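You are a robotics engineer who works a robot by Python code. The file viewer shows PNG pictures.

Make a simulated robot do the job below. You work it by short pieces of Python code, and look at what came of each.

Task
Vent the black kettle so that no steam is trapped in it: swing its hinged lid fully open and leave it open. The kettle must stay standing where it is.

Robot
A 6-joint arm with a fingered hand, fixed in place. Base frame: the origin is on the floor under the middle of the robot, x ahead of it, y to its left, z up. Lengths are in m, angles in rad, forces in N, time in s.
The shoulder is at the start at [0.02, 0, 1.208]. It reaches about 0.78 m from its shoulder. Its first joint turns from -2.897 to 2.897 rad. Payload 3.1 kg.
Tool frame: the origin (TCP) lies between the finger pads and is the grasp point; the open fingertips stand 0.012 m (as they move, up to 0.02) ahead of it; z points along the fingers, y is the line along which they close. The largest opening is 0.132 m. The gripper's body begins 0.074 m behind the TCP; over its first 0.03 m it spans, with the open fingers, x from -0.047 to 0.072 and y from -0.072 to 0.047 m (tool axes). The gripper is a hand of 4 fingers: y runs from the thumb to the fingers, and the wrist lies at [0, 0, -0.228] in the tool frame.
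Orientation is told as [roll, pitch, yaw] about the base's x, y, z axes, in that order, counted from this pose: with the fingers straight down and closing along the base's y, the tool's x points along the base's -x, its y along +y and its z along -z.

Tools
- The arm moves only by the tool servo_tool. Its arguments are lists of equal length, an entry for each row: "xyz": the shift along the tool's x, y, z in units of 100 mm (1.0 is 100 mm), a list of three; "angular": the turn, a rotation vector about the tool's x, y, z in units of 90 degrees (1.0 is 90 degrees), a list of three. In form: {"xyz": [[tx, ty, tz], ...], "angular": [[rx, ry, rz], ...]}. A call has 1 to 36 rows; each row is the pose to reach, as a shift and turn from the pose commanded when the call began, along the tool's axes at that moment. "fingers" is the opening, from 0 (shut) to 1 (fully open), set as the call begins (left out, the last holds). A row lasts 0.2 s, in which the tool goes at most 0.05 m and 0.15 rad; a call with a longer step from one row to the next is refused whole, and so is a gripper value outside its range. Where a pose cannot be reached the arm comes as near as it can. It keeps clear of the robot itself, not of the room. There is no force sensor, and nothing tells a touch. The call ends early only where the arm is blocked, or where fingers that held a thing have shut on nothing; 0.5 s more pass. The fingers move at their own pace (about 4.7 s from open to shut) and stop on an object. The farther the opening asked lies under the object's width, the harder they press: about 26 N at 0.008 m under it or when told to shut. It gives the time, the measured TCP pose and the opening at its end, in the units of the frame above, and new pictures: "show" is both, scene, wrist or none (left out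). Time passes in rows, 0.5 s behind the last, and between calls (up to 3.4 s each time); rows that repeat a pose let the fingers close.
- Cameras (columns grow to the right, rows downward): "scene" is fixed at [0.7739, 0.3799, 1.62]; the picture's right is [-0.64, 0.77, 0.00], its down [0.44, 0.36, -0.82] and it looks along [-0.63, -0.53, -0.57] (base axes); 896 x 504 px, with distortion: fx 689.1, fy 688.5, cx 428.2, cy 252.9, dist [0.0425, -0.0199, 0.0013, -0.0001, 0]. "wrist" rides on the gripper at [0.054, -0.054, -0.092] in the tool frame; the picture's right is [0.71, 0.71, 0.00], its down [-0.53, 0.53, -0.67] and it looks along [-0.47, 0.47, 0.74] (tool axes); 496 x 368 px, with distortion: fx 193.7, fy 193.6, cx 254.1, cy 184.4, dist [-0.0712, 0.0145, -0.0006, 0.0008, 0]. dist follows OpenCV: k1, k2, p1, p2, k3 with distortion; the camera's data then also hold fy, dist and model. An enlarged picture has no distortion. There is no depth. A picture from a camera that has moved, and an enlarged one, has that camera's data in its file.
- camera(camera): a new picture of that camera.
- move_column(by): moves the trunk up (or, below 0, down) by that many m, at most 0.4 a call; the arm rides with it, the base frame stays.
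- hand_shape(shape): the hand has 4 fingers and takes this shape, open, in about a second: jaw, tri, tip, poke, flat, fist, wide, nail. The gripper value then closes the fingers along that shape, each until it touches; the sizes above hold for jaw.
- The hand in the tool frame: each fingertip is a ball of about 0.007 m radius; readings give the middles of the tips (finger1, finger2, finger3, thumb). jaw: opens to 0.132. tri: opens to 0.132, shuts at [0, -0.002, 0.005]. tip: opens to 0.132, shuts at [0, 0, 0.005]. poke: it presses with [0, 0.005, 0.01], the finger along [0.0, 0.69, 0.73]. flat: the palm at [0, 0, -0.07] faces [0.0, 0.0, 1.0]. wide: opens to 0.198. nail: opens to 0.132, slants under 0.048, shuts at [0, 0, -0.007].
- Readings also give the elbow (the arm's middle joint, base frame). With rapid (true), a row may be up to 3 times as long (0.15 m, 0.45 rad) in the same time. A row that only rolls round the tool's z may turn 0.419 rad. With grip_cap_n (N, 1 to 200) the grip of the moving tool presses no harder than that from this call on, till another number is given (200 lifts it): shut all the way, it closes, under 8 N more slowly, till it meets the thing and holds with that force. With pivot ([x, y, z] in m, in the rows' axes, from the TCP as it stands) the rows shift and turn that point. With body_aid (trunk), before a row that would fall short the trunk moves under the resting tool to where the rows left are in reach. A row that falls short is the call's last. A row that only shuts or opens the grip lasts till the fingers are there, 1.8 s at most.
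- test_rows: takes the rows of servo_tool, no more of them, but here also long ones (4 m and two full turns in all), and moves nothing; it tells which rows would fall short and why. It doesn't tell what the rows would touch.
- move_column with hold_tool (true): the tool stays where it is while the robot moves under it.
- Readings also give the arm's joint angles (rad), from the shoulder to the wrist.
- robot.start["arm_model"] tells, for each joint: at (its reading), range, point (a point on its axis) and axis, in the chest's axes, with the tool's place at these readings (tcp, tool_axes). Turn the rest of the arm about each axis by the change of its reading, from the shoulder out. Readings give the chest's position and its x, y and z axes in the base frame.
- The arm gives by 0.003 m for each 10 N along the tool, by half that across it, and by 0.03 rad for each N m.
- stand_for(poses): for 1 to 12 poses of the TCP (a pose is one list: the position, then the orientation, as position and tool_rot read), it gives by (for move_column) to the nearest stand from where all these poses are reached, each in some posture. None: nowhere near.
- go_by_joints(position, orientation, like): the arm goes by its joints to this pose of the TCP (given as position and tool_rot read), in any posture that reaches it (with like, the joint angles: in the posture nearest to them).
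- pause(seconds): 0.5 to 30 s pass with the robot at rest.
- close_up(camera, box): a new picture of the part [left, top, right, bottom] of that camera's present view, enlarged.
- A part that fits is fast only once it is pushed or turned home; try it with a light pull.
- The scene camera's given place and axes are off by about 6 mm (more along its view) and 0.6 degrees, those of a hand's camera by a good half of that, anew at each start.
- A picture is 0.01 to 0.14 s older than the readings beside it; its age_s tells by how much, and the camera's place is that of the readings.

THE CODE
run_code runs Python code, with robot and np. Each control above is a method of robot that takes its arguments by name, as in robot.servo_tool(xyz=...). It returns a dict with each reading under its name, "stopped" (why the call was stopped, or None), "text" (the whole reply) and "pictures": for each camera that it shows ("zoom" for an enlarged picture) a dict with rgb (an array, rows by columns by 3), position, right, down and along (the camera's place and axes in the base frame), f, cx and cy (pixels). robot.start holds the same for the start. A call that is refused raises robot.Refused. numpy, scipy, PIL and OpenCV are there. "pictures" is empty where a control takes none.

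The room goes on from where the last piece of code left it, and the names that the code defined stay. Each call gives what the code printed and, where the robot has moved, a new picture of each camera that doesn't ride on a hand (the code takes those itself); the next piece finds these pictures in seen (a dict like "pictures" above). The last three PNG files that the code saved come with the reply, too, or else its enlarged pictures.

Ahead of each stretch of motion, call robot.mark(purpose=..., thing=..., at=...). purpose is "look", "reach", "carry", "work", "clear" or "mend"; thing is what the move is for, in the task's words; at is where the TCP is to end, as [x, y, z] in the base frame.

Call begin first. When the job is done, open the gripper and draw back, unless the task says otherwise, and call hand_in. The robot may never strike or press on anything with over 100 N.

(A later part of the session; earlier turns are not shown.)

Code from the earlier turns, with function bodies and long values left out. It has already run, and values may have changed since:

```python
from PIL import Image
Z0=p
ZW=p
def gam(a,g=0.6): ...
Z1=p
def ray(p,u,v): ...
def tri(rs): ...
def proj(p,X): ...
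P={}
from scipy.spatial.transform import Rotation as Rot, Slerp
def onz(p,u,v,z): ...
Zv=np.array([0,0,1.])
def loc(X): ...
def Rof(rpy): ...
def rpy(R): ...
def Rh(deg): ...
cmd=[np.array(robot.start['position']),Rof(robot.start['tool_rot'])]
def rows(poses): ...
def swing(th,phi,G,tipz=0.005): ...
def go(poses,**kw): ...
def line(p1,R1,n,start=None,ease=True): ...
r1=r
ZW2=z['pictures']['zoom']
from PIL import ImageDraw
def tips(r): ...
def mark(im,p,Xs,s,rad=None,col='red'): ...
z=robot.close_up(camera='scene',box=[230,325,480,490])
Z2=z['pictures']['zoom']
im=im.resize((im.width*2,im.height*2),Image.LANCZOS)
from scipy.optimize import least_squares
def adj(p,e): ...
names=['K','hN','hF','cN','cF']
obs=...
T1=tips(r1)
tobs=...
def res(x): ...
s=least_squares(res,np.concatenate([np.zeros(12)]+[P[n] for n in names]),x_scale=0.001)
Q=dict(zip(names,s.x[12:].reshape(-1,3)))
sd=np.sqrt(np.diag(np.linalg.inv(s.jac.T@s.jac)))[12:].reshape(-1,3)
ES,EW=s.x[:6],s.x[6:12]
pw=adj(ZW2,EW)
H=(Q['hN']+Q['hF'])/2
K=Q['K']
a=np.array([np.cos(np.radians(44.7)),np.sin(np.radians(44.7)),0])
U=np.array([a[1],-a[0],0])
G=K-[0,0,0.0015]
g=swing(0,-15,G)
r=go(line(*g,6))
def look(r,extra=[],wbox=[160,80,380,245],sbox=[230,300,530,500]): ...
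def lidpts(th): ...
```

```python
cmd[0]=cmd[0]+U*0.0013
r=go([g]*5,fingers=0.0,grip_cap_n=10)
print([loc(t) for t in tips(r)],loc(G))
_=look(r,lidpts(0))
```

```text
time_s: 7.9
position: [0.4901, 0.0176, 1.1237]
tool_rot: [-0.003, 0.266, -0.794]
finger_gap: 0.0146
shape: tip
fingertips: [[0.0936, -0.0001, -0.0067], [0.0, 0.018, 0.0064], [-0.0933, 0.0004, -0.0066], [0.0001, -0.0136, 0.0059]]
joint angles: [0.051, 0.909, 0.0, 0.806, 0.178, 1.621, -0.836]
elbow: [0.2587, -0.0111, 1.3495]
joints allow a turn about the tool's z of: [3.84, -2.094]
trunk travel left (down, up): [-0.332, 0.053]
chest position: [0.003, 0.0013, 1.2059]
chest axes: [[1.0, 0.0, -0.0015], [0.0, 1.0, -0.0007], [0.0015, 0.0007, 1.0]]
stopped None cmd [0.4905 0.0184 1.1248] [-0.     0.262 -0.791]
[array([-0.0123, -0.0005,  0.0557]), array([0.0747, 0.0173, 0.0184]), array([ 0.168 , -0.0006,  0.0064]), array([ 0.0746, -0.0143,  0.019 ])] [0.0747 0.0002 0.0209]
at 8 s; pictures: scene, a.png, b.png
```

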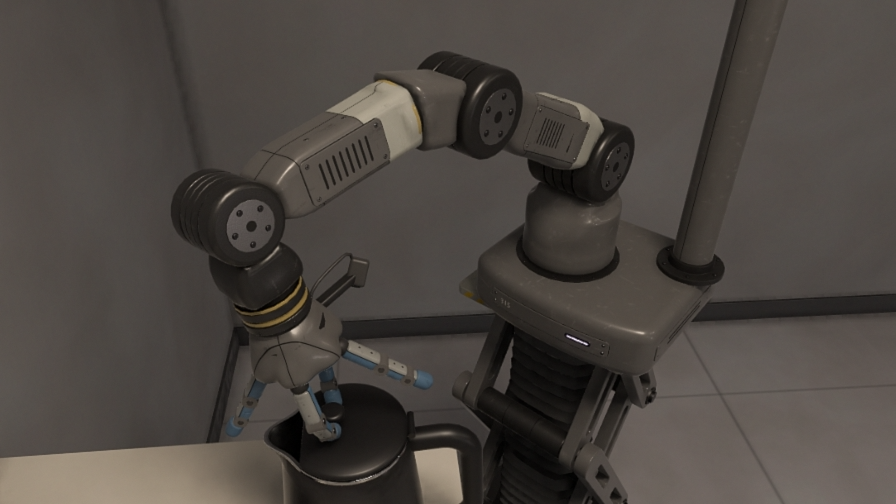

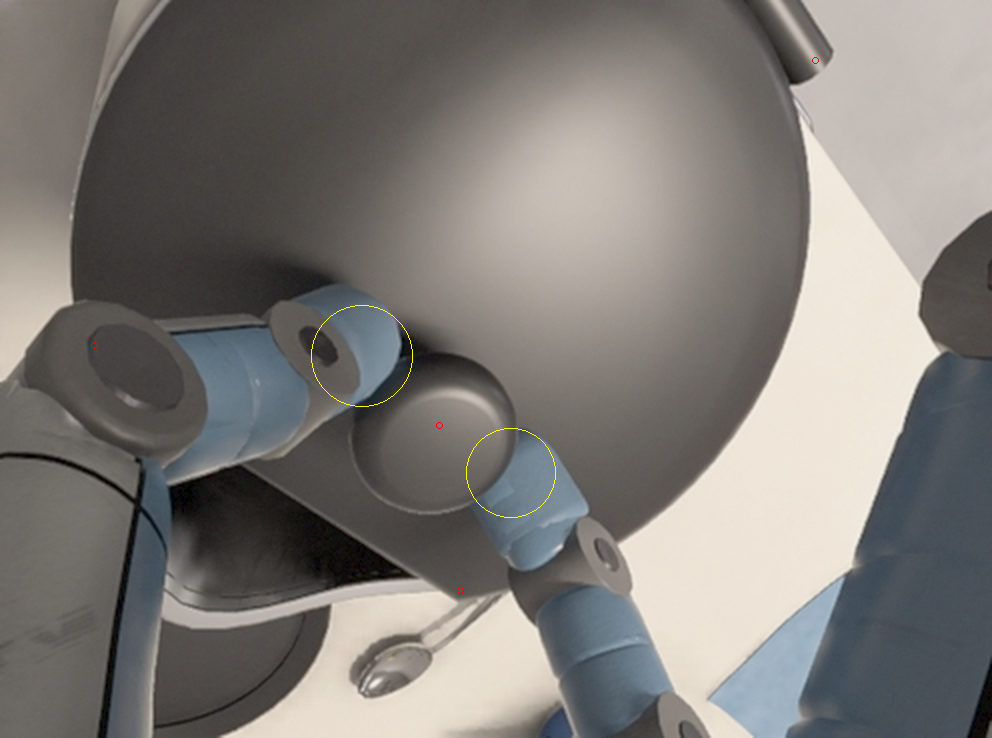

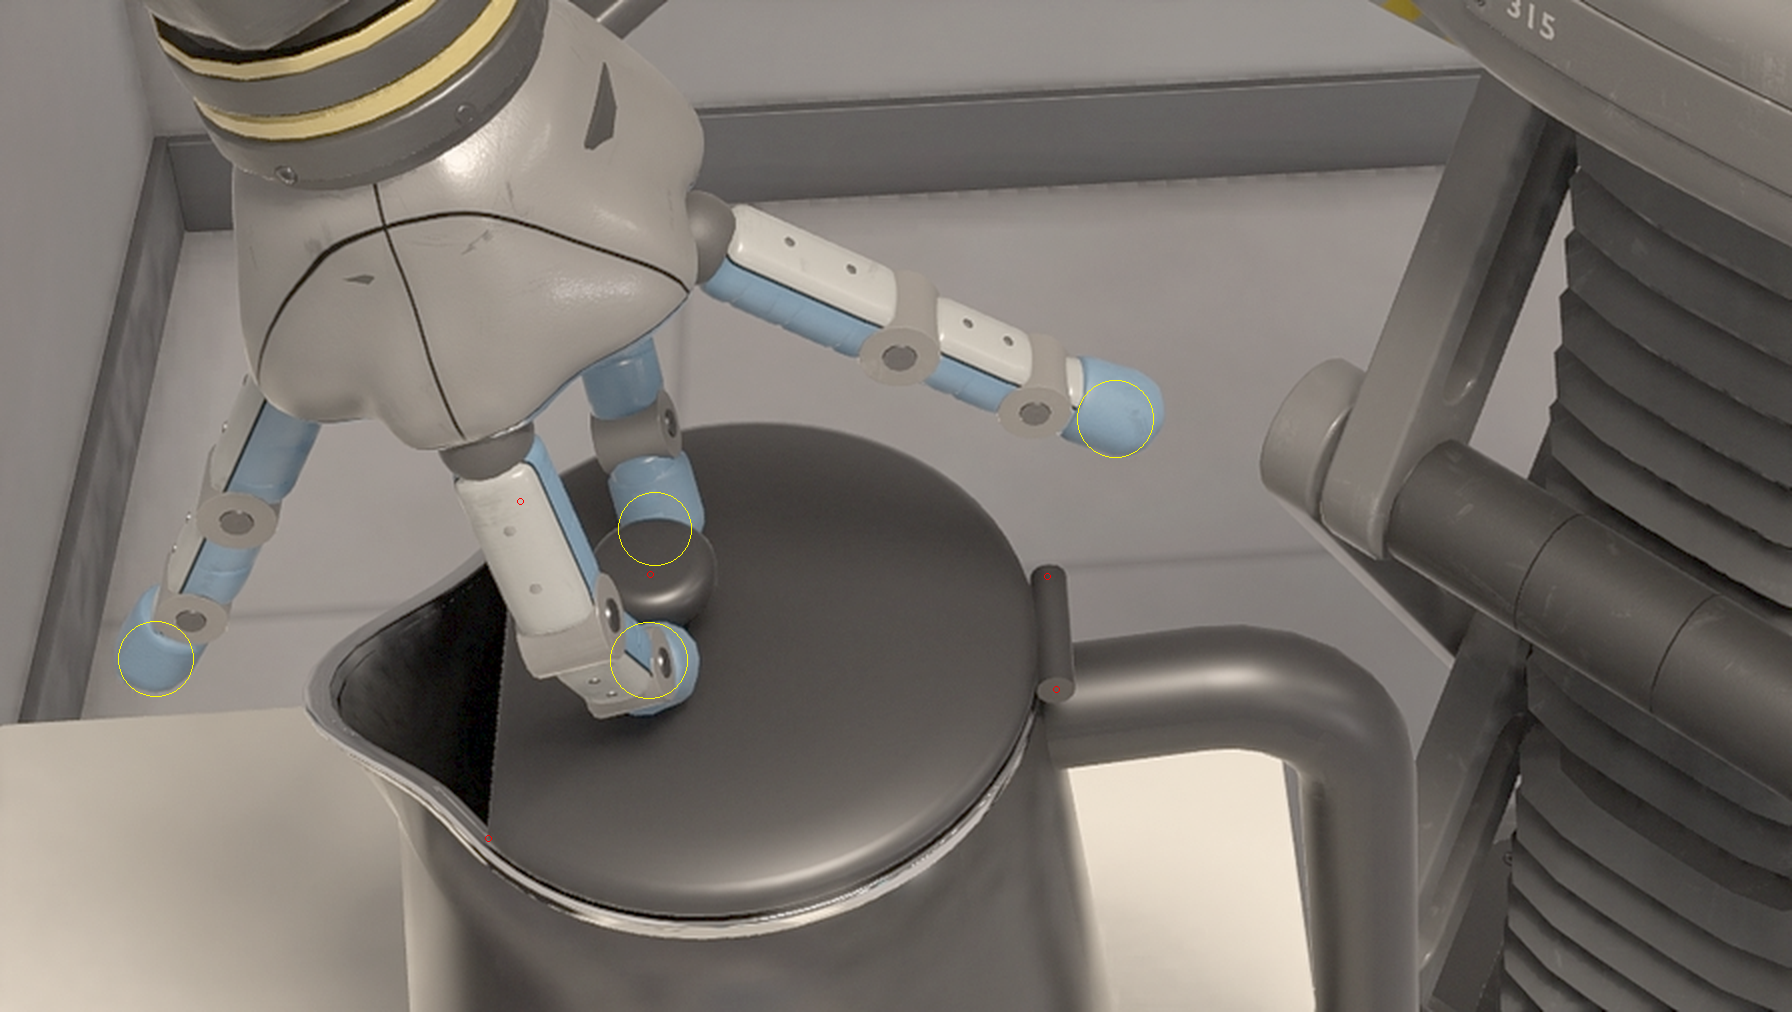

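```python
cmd[0]=cmd[0]+np.array([0,-0.0004,-0.0012])
G2=cmd[0]+cmd[1][:,2]*0.006;print(loc(G2))
def sw(t): return swing(t,-15+0.58*t,G2,0.006)
robot.mark(purpose='work',thing='hinged lid of the black kettle',at=sw(35)[0].tolist())
r=go([sw(t) for t in (2,5,10,15,20,25,30,35)])
print([loc(t) for t in tips(r)])
_=look(r,lidpts(35),sbox=[230,280,560,500])
```

```text
[ 0.0747 -0.0001  0.0187]
time_s: 10.0
position: [0.4717, 0.0381, 1.1629]
tool_rot: [0.0, -0.091, -0.791]
finger_gap: 0.0163
shape: tip
fingertips: [[0.0792, 0.0003, 0.0026], [0.0002, 0.0128, 0.0043], [-0.0789, -0.0003, 0.0017], [-0.0003, -0.0121, 0.0043]]
joint angles: [-0.117, 0.534, 0.0, 1.293, -0.073, 1.257, -0.642]
elbow: [0.1886, 0.0196, 1.4267]
joints allow a turn about the tool's z of: [3.665, -2.269]
trunk travel left (down, up): [-0.332, 0.053]
chest position: [0.0025, 0.0015, 1.2059]
chest axes: [[1.0, 0.0, -0.0011], [0.0, 1.0, -0.0008], [0.0011, 0.0008, 1.0]]
stopped None cmd [0.472  0.0368 1.1632] [ 0.    -0.093 -0.791]
[array([-0.0299,  0.001 ,  0.054 ]), array([0.049 , 0.0135, 0.0595]), array([0.1275, 0.0003, 0.0693]), array([ 0.0495, -0.0114,  0.0596])]
at 10 s; pictures: scene, a.png, b.png
```

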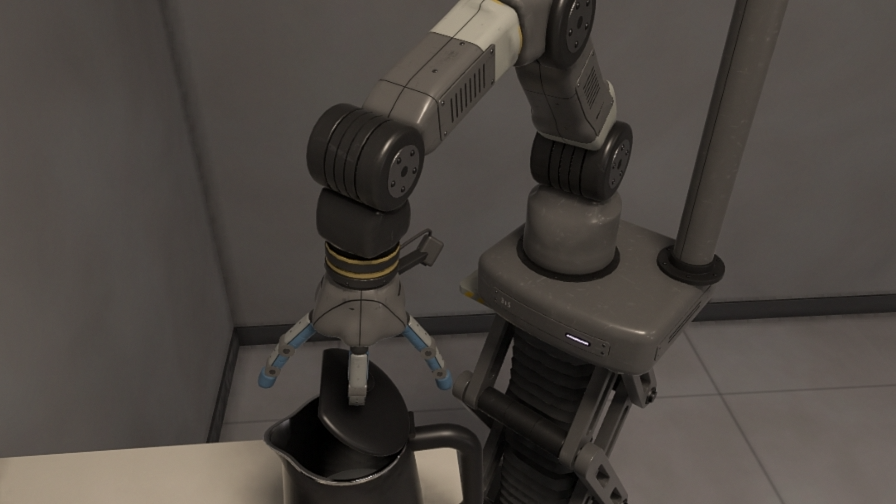

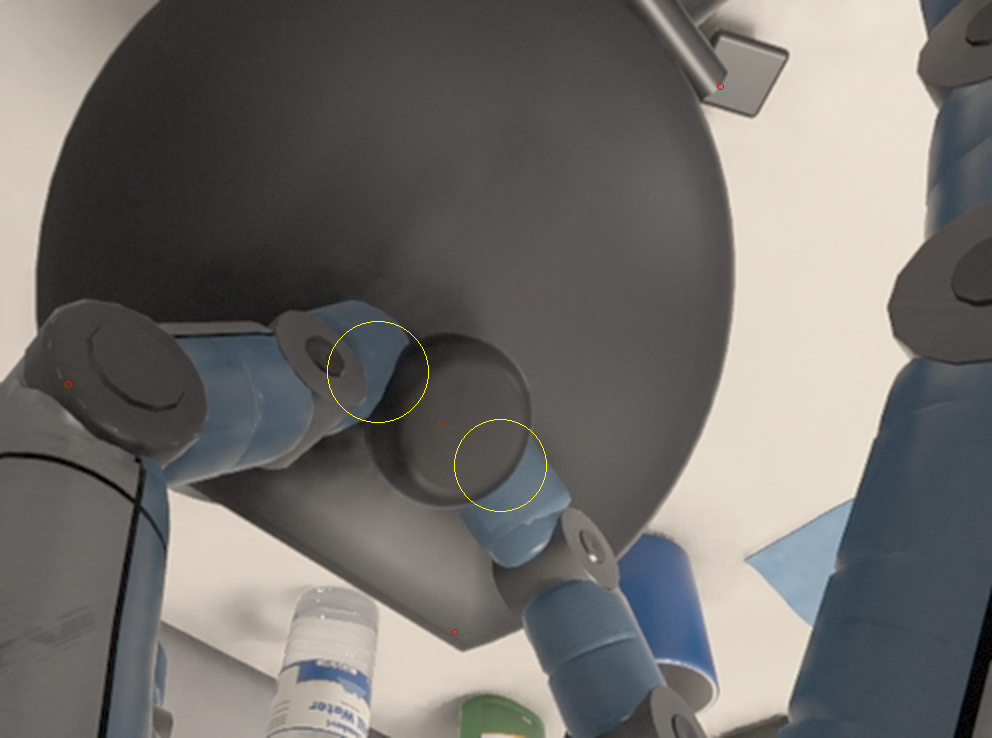

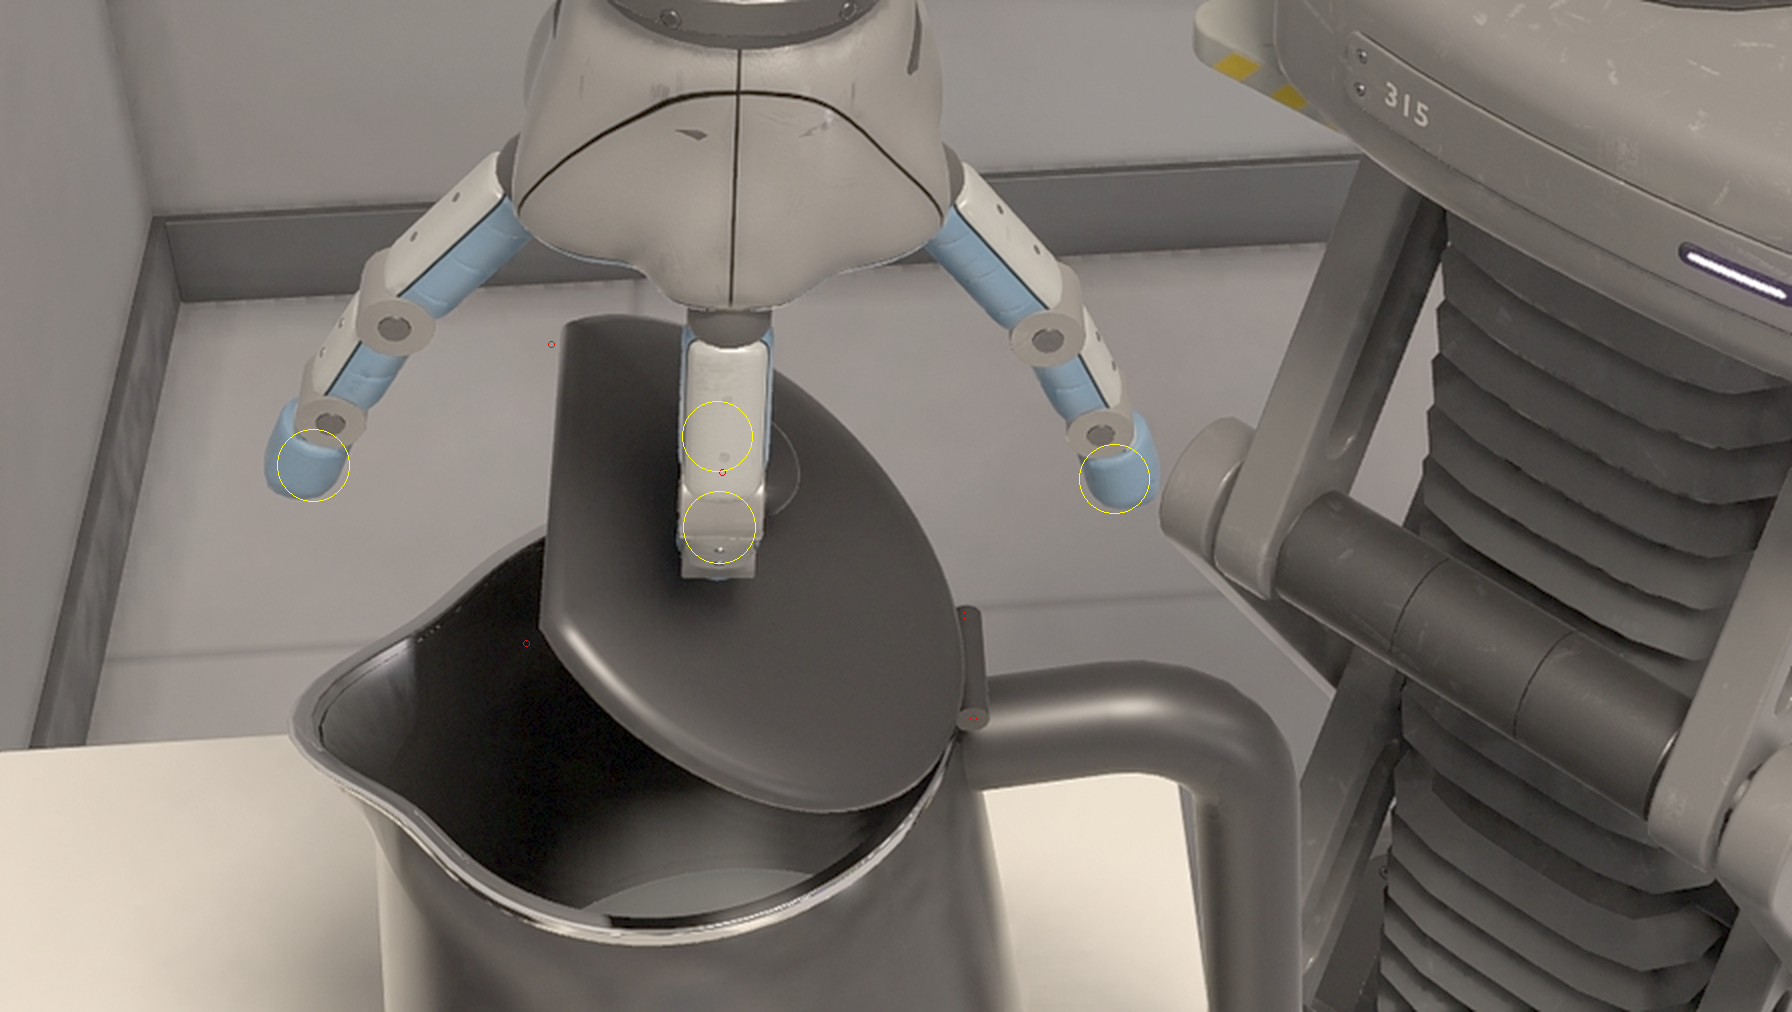

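```python
import cv2
def sw(t): return swing(t,5.3+0.68*(t-35),G2,0.006)
def kshift():
    z=robot.close_up(camera='scene',box=[250,360,506,504])['pictures']['zoom']
    A=cv2.cvtColor(gam(Z0['rgb']),cv2.COLOR_RGB2GRAY);B=cv2.cvtColor(gam(z['rgb']),cv2.COLOR_RGB2GRAY)
    A=cv2.resize(A,None,fx=3,fy=3,interpolation=cv2.INTER_CUBIC);B=cv2.resize(B,None,fx=3,fy=3,interpolation=cv2.INTER_CUBIC)
    for n,b in (('spout',(40,215,130,345)),('handle',(640,280,760,350)),('rim',(200,415,420,460))):
        l,t,rr,bb=[3*x for x in b];m=90
        c=cv2.matchTemplate(B[t-m:bb+m,l-m:rr+m],A[t:bb,l:rr],cv2.TM_CCOEFF_NORMED)
        _,mx,_,pl=cv2.minMaxLoc(c);print(n,'shift mm',((np.array(pl)-m)/3*0.275).round(2),round(mx,2))
kshift()
robot.mark(purpose='work',thing='hinged lid of the black kettle',at=sw(77)[0].tolist())
r=go([sw(t) for t in (38,43,49,55,61,67,73,77)])
print([loc(t) for t in tips(r)])
kshift()
_=look(r,lidpts(80),sbox=[250,280,580,500])
```

```text
spout shift mm [0. 0.] 0.96
handle shift mm [0. 0.] 1.0
rim shift mm [0. 0.] 0.89
time_s: 12.8
position: [0.4321, 0.0754, 1.1802]
tool_rot: [0.001, -0.587, -0.786]
finger_gap: 0.0147
shape: tip
fingertips: [[0.0809, -0.0001, 0.0023], [0.0002, 0.0128, 0.0043], [-0.0811, -0.0006, 0.0021], [-0.0003, -0.0121, 0.0043]]
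joint angles: [-0.471, 0.265, 0.0, 1.777, -0.672, 1.009, 0.028]
elbow: [0.1134, 0.0493, 1.461]
joints allow a turn about the tool's z of: [2.967, -2.967]
trunk travel left (down, up): [-0.332, 0.053]
chest position: [0.0003, 0.0018, 1.2071]
chest axes: [[1.0, 0.0001, -0.0008], [-0.0001, 1.0, -0.0012], [0.0008, 0.0012, 1.0]]
stopped None cmd [0.4335 0.0756 1.1811] [ 0.    -0.591 -0.791]
[array([-0.0717, -0.0017,  0.0344]), array([-0.0034,  0.0116,  0.0774]), array([ 0.0631, -0.0015,  0.1243]), array([-0.0029, -0.0133,  0.0777])]
spout shift mm [0. 0.] 0.98
handle shift mm [0. 0.] 1.0
rim shift mm [0. 0.] 0.86
at 13 s; pictures: scene, a.png, b.png
```

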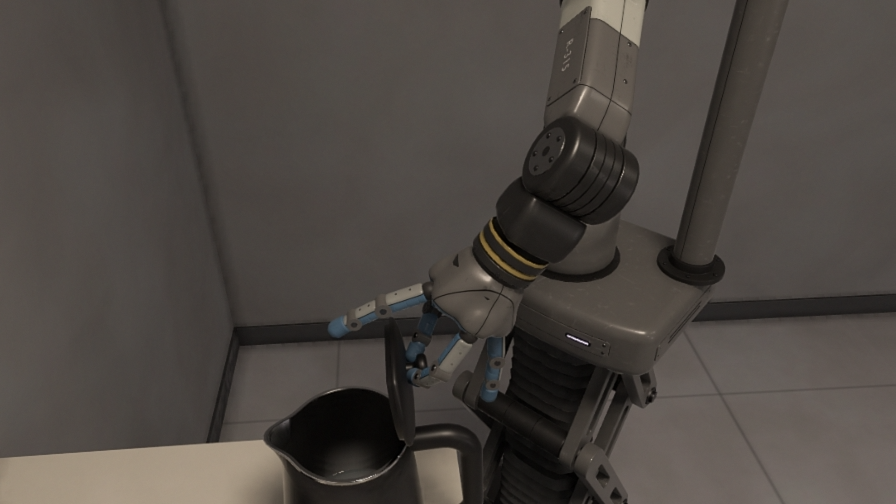

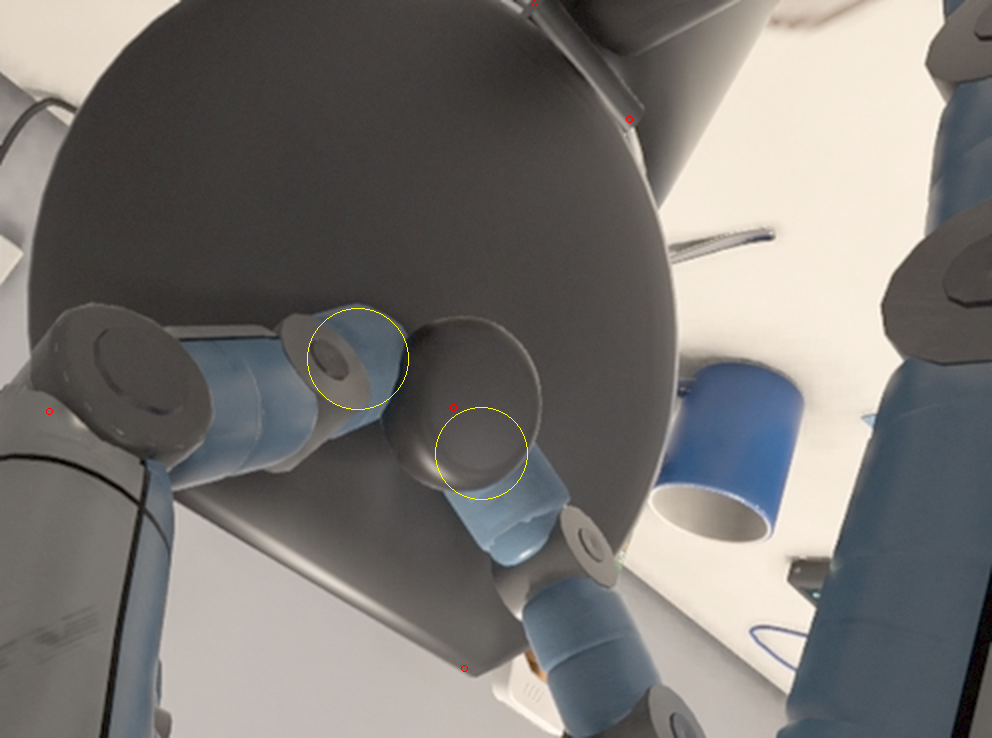

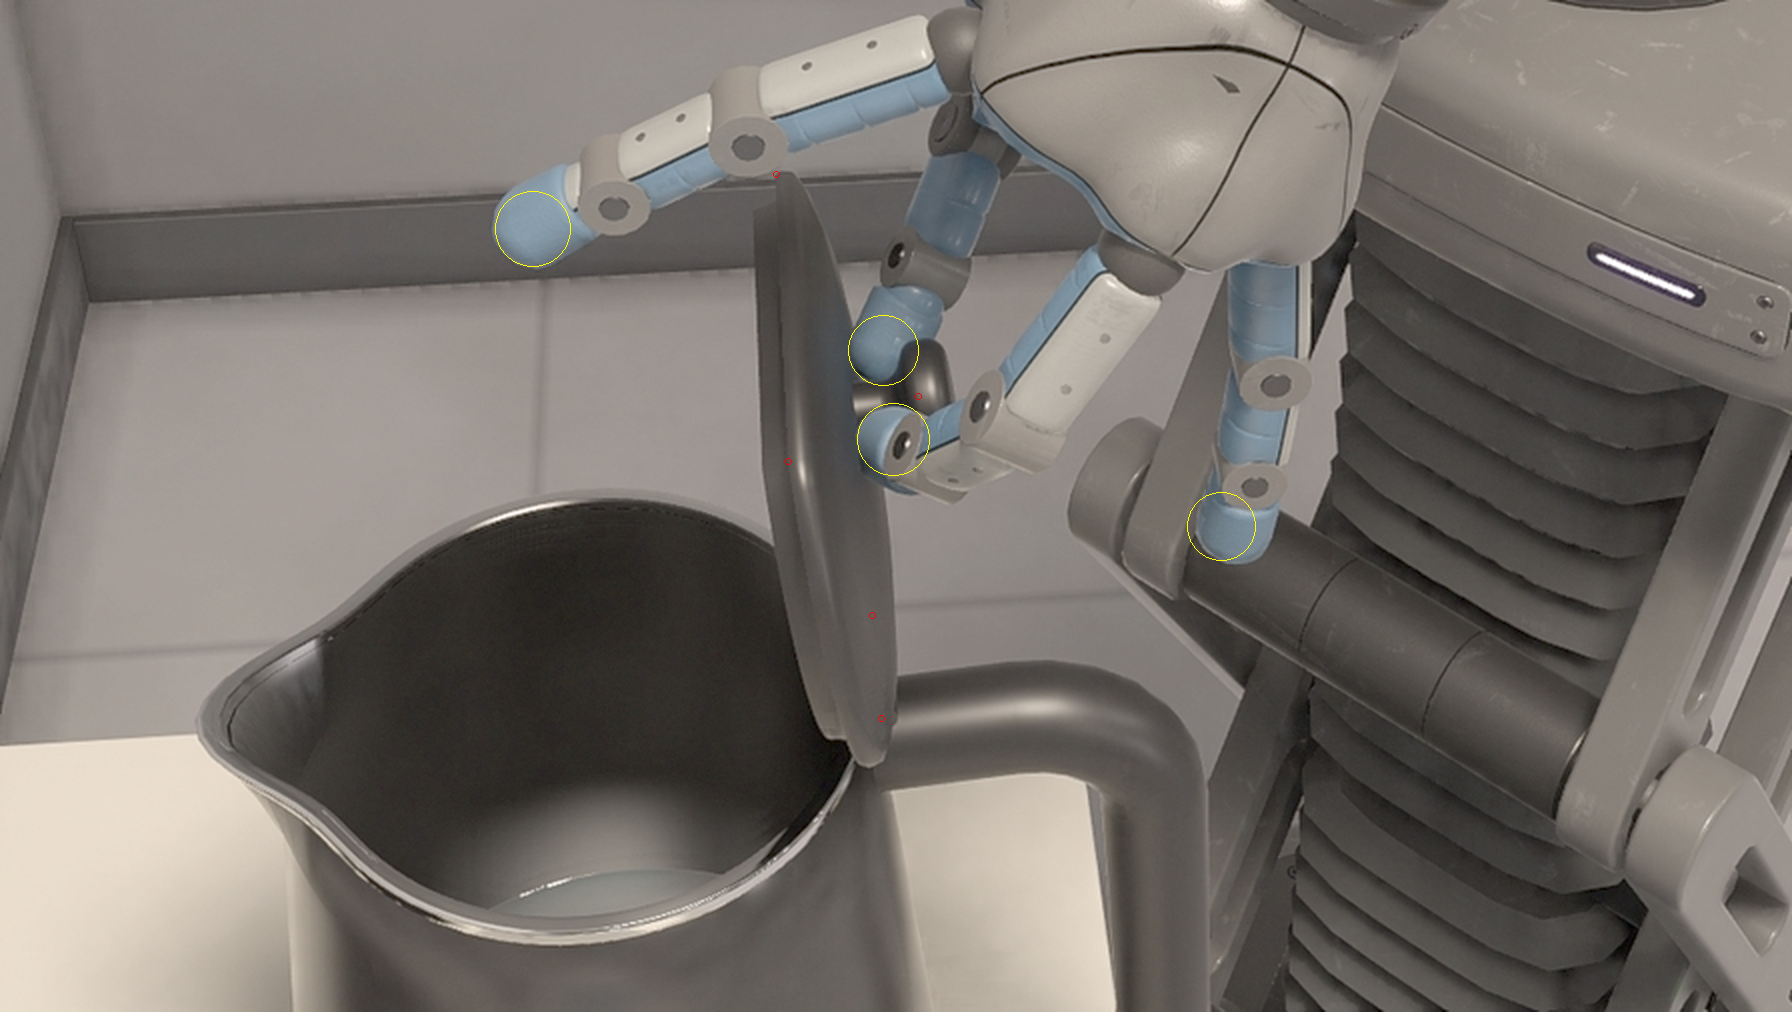

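```python
print(robot.test_rows(**rows([sw(t) for t in range(80,125,5)]))['text'])
robot.mark(purpose='work',thing='hinged lid of the black kettle',at=sw(92)[0].tolist())
r=go([sw(t) for t in (80,84,88,92)])
print([loc(t) for t in tips(r)])
kshift()
_=look(r,lidpts(95),sbox=[250,280,580,500])
```

```text
every row is in reach
fingertips at the last pose, as now bent (base frame): [[0.37, 0.139, 1.083], [0.406, 0.121, 1.155], [0.422, 0.087, 1.228], [0.389, 0.104, 1.155]]
time_s: 14.1
position: [0.4183, 0.0908, 1.1799]
tool_rot: [0.005, -0.772, -0.792]
finger_gap: 0.0157
shape: tip
fingertips: [[0.075, 0.0005, 0.004], [0.0002, 0.0128, 0.0043], [-0.0746, -0.0003, 0.0045], [0.0001, -0.0103, 0.0028]]
joint angles: [-0.614, 0.267, 0.0, 1.887, -0.913, 1.054, 0.337]
elbow: [0.1019, 0.0616, 1.4635]
joints allow a turn about the tool's z of: [2.618, -3.316]
trunk travel left (down, up): [-0.332, 0.053]
chest position: [0.0004, 0.0014, 1.2071]
chest axes: [[1.0, 0.0, -0.0008], [0.0, 1.0, -0.0008], [0.0008, 0.0008, 1.0]]
stopped None cmd [0.4189 0.0903 1.1774] [ 0.    -0.769 -0.791]
[array([-0.0772,  0.0004,  0.0256]), array([-0.0234,  0.0126,  0.0776]), array([ 0.0304, -0.0006,  0.1296]), array([-0.0243, -0.0105,  0.0787])]
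spout shift mm [ 8.25 -8.25] 0.81
handle shift mm [0.28 1.38] 0.93
rim shift mm [ 8.25 -6.05] 0.34
at 14 s; pictures: scene, a.png, b.png
```

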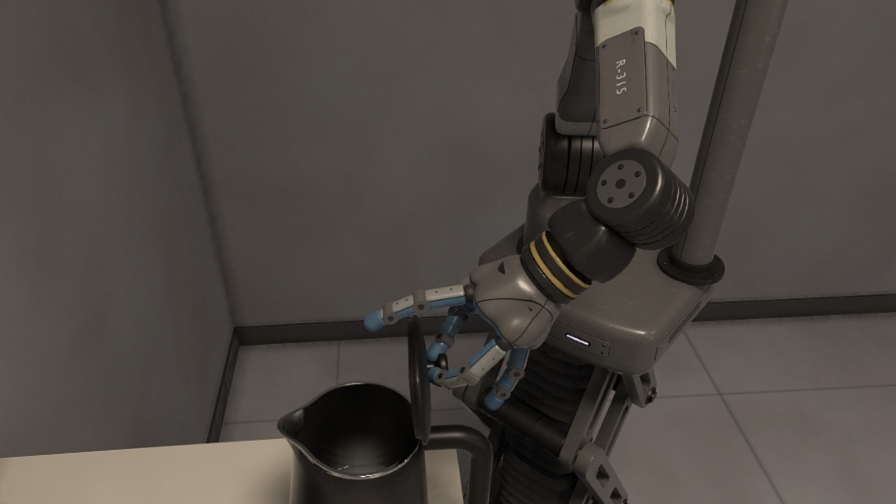

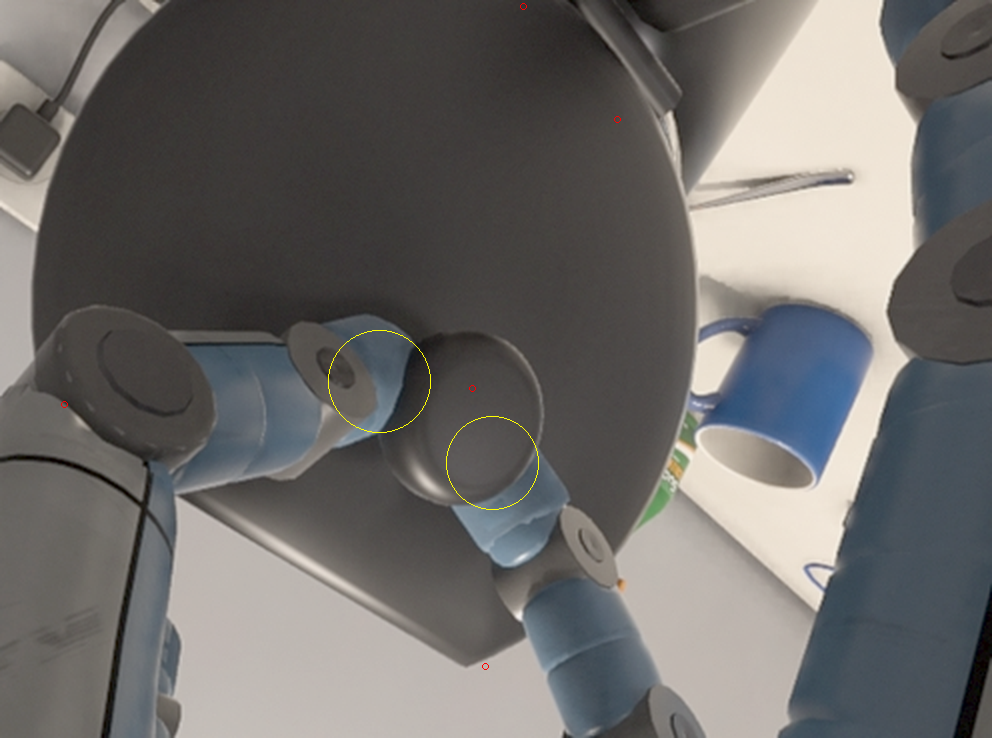

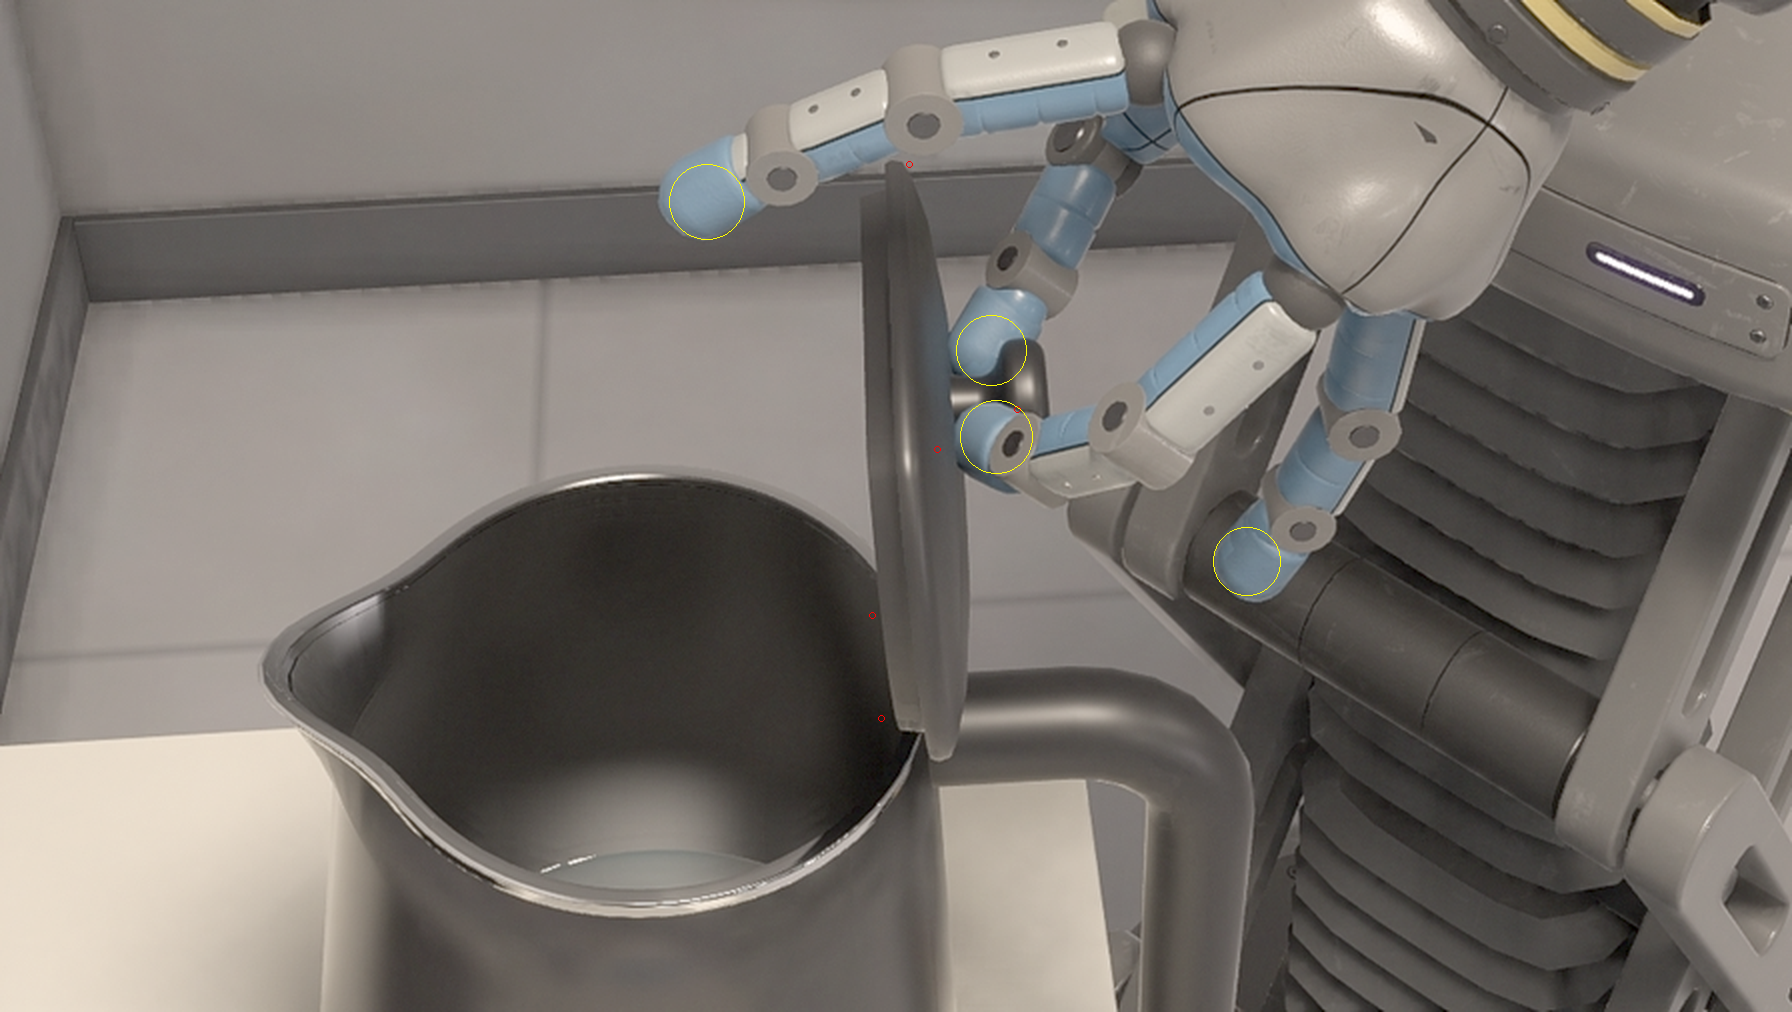

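```python
zs=_[1]
def ona(p,u,v,av):
    o,d=ray(p,u/2,v/2);X=o+d*(av-(o-H)@a)/(d@a);return loc(X)[[0,2]]
B={'spout':((199,728),(260,668),0),'cF':((781,173),(890,163),-0.0405),'edge':((870,766),(942,759),0.0415),'rimF':((565,944),(640,917),0.062),'rimB':((585,489),(648,466),-0.062),'knob':((924,383),(1021,384),0),'handle':((1040,660),(1098,668),-0.008)}
for n,(b,c,av) in B.items(): print(n,ona(zs,*b,av),ona(zs,*c,av),ona(zs,*c,av)-ona(zs,*b,av))
for i in (0,1):
    d=ona(zs,*B['cF'][i],-0.0405)-ona(zs,*B['edge'][i],0.0415);e=ona(zs,*B['spout'][i],0)-ona(zs,*B['handle'][i],-0.008)
    print(np.degrees(np.arctan2(d[1],d[0])),np.degrees(np.arctan2(e[1],e[0])))
w=robot.camera(camera='wrist')['pictures']['wrist']
Image.fromarray(gam(w['rgb'])).resize((992,736),Image.LANCZOS).save('w1.png')
```

```text
spout [ 0.1419 -0.0067] [0.1272 0.0105] [-0.0147  0.0172]
cF [0.0159 0.1022] [-0.0062  0.1035] [-0.0221  0.0013]
edge [0.0036 0.0185] [-0.0106  0.0193] [-0.0142  0.0008]
rimF [ 0.0643 -0.0033] [0.0494 0.0034] [-0.0149  0.0067]
rimB [ 0.0626 -0.006 ] [0.0481 0.0001] [-0.0145  0.0061]
knob [-0.0102  0.0809] [-0.0293  0.0792] [-0.0191 -0.0017]
handle [-0.0355 -0.0103] [-0.0482 -0.0139] [-0.0127 -0.0036]
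81.64002614294809 1.1625507283742278
87.00864215926563 7.9196252736584265
at 14 s; pictures: w1.png
```

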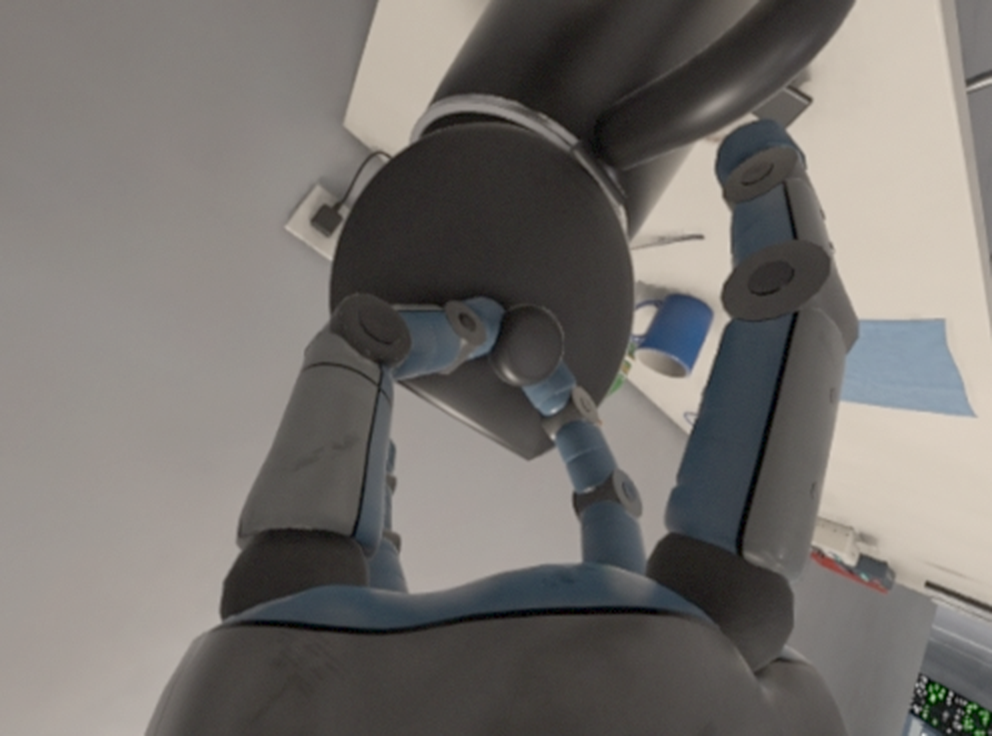

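```python
robot.mark(purpose='mend',thing='black kettle',at=sw(78.3)[0].tolist())
r=go([sw(t) for t in (90,87,84,82,80.3,79,78.3)])
print([loc(t) for t in tips(r)])
kshift()
_=look(r,lidpts(80),sbox=[250,280,580,500])
```

```text
time_s: 15.9
position: [0.4319, 0.0759, 1.1801]
tool_rot: [0.0, -0.611, -0.791]
finger_gap: 0.0156
shape: tip
fingertips: [[0.075, 0.0005, 0.004], [0.0002, 0.012, 0.0042], [-0.0746, -0.0003, 0.0045], [0.0001, -0.0103, 0.0028]]
joint angles: [-0.485, 0.267, 0.0, 1.787, -0.7, 1.012, 0.065]
elbow: [0.1146, 0.0499, 1.4622]
joints allow a turn about the tool's z of: [2.793, -2.967]
trunk travel left (down, up): [-0.332, 0.053]
chest position: [-0.0004, 0.0002, 1.2081]
chest axes: [[1.0, 0.0, -0.001], [0.0, 1.0, -0.0007], [0.001, 0.0007, 1.0]]
stopped None cmd [0.4322 0.0769 1.181 ] [ 0.    -0.606 -0.791]
[array([-0.0652, -0.0005,  0.0347]), array([-0.0038,  0.011 ,  0.0775]), array([ 0.0576, -0.0014,  0.1201]), array([-0.0046, -0.0113,  0.0787])]
spout shift mm [ 0.92 -3.58] 0.95
handle shift mm [0.09 0.55] 0.99
rim shift mm [ 0.46 -2.48] 0.86
at 16 s; pictures: scene, a.png, b.png
```

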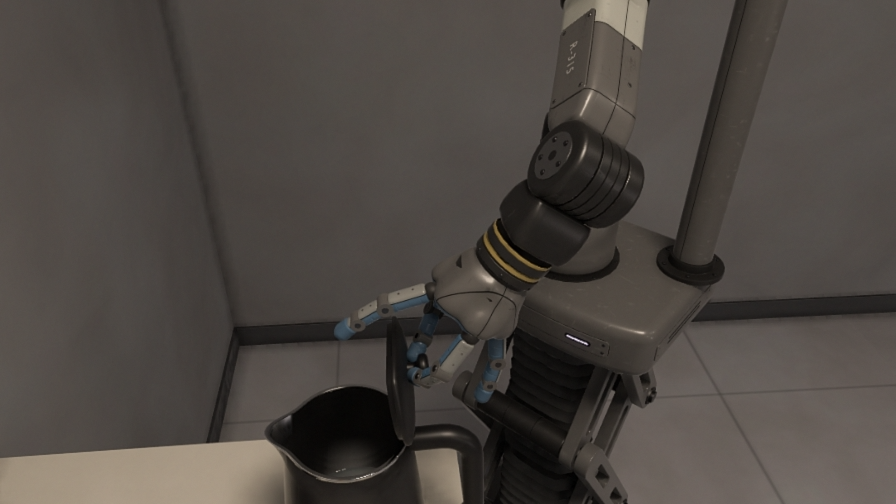

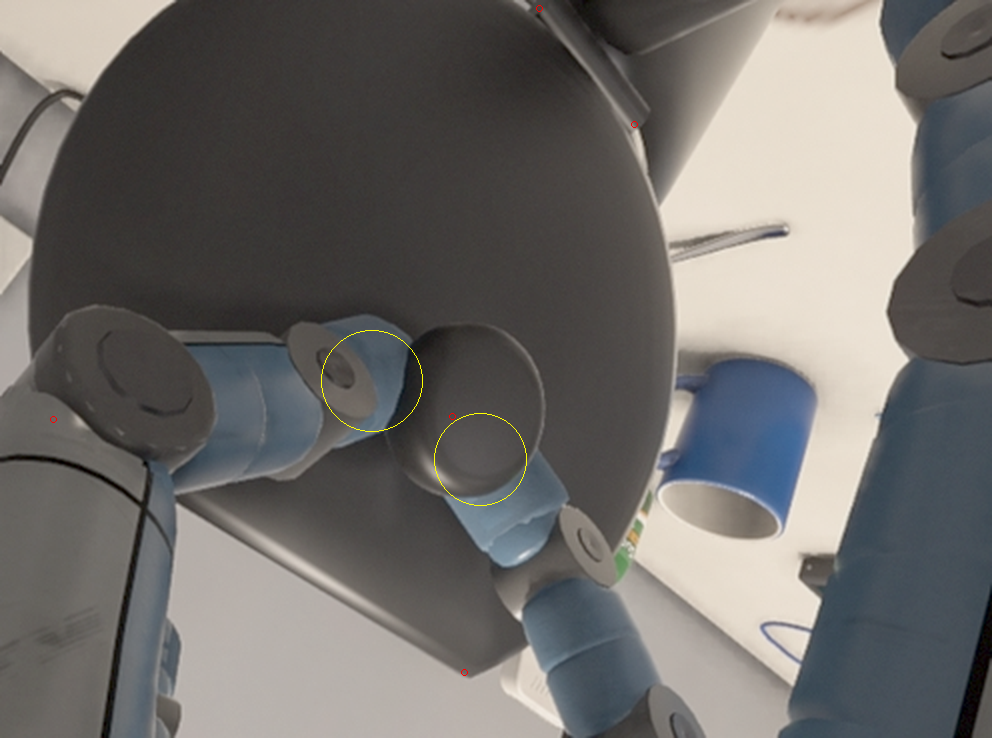

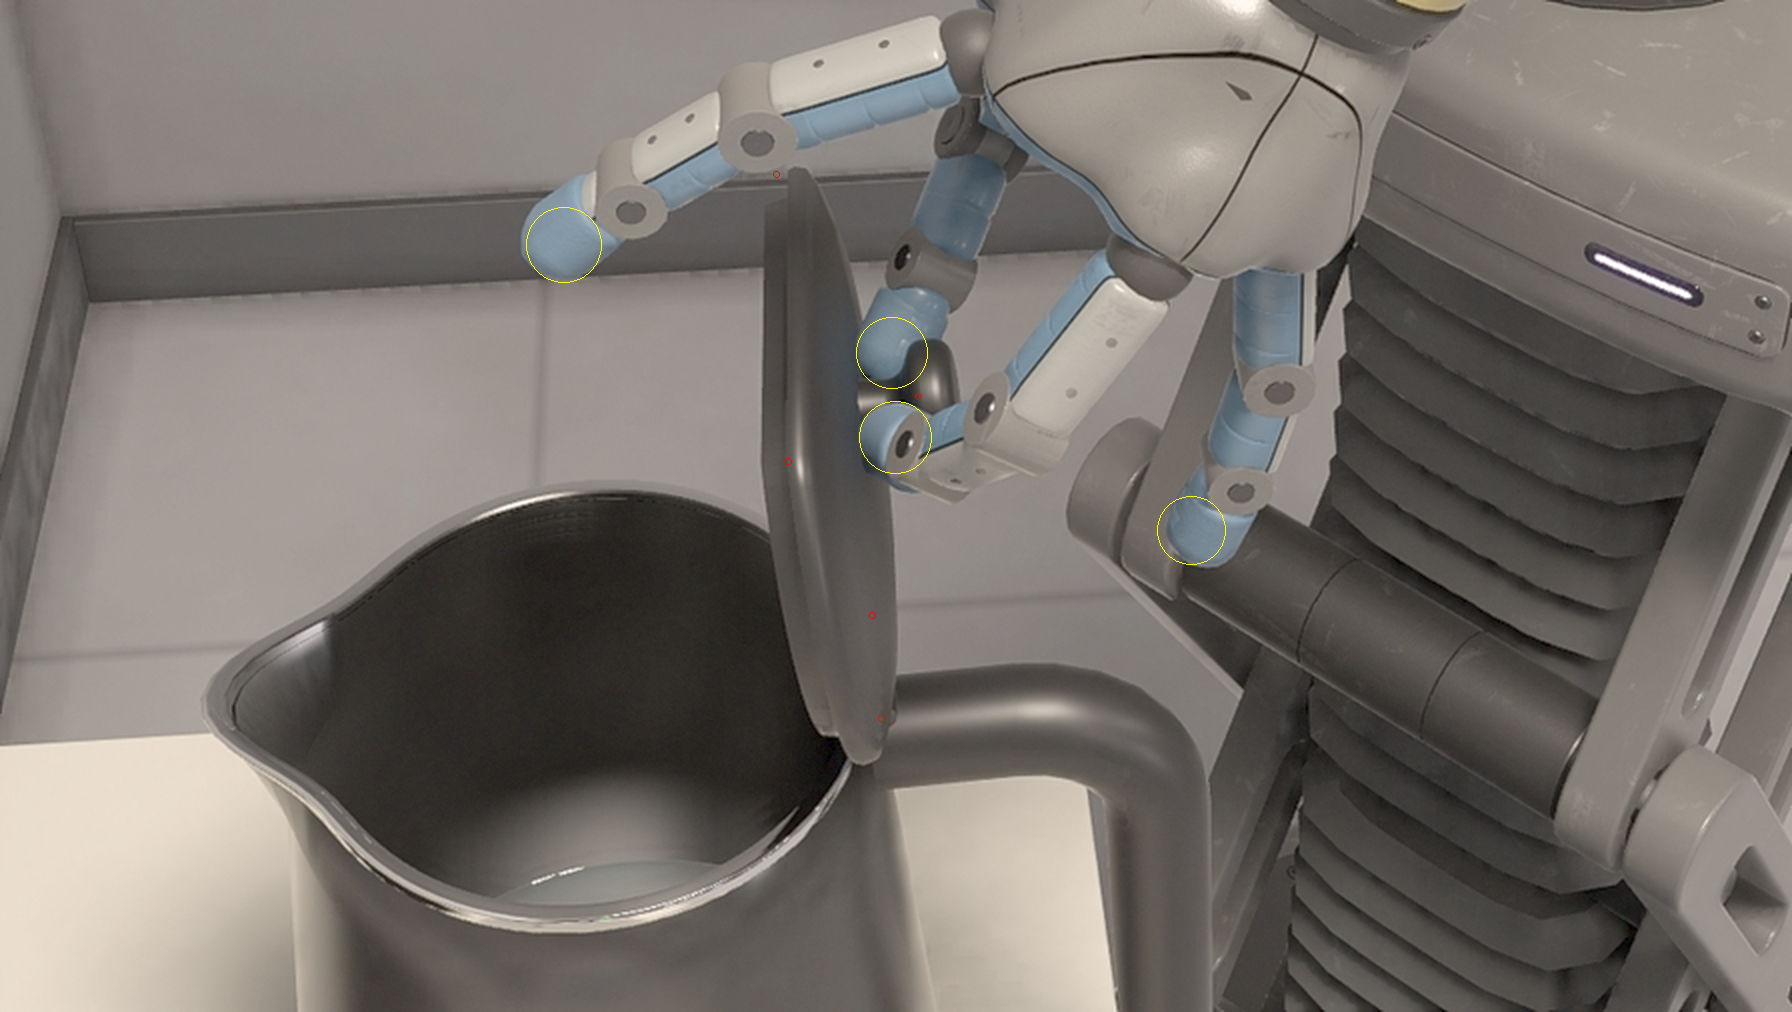

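```python
robot.mark(purpose='clear',thing='hinged lid of the black kettle',at=(cmd[0]-cmd[1][:,2]*0.11).tolist())
r=go([tuple(cmd)]*3,fingers=0.4)
print([loc(t) for t in tips(r)])
kshift()
_=look(r,lidpts(80),sbox=[250,280,580,500])
```

```text
time_s: 17.8
position: [0.4323, 0.0774, 1.1796]
tool_rot: [-0.001, -0.607, -0.791]
finger_gap: 0.0537
shape: tip
fingertips: [[0.093, -0.0003, -0.0076], [0.0003, 0.0338, 0.0054], [-0.0945, -0.0005, -0.0073], [-0.0001, -0.0339, 0.0047]]
joint angles: [-0.485, 0.267, 0.0, 1.789, -0.7, 1.011, 0.065]
elbow: [0.1146, 0.0499, 1.4622]
joints allow a turn about the tool's z of: [2.793, -2.967]
trunk travel left (down, up): [-0.332, 0.053]
chest position: [-0.0005, 0.0007, 1.2081]
chest axes: [[1.0, 0.0, -0.0009], [0.0, 1.0, -0.0011], [0.0009, 0.0011, 1.0]]
stopped None cmd [0.4322 0.0769 1.181 ] [ 0.    -0.606 -0.791]
[array([-0.0876,  0.    ,  0.0337]), array([-0.004 ,  0.0341,  0.0759]), array([ 0.0666, -0.0002,  0.1404]), array([-0.0041, -0.0336,  0.0767])]
spout shift mm [ 0.92 -3.58] 0.95
handle shift mm [0.09 0.55] 0.99
rim shift mm [ 0.46 -2.48] 0.86
at 18 s; pictures: scene, a.png, b.png
```

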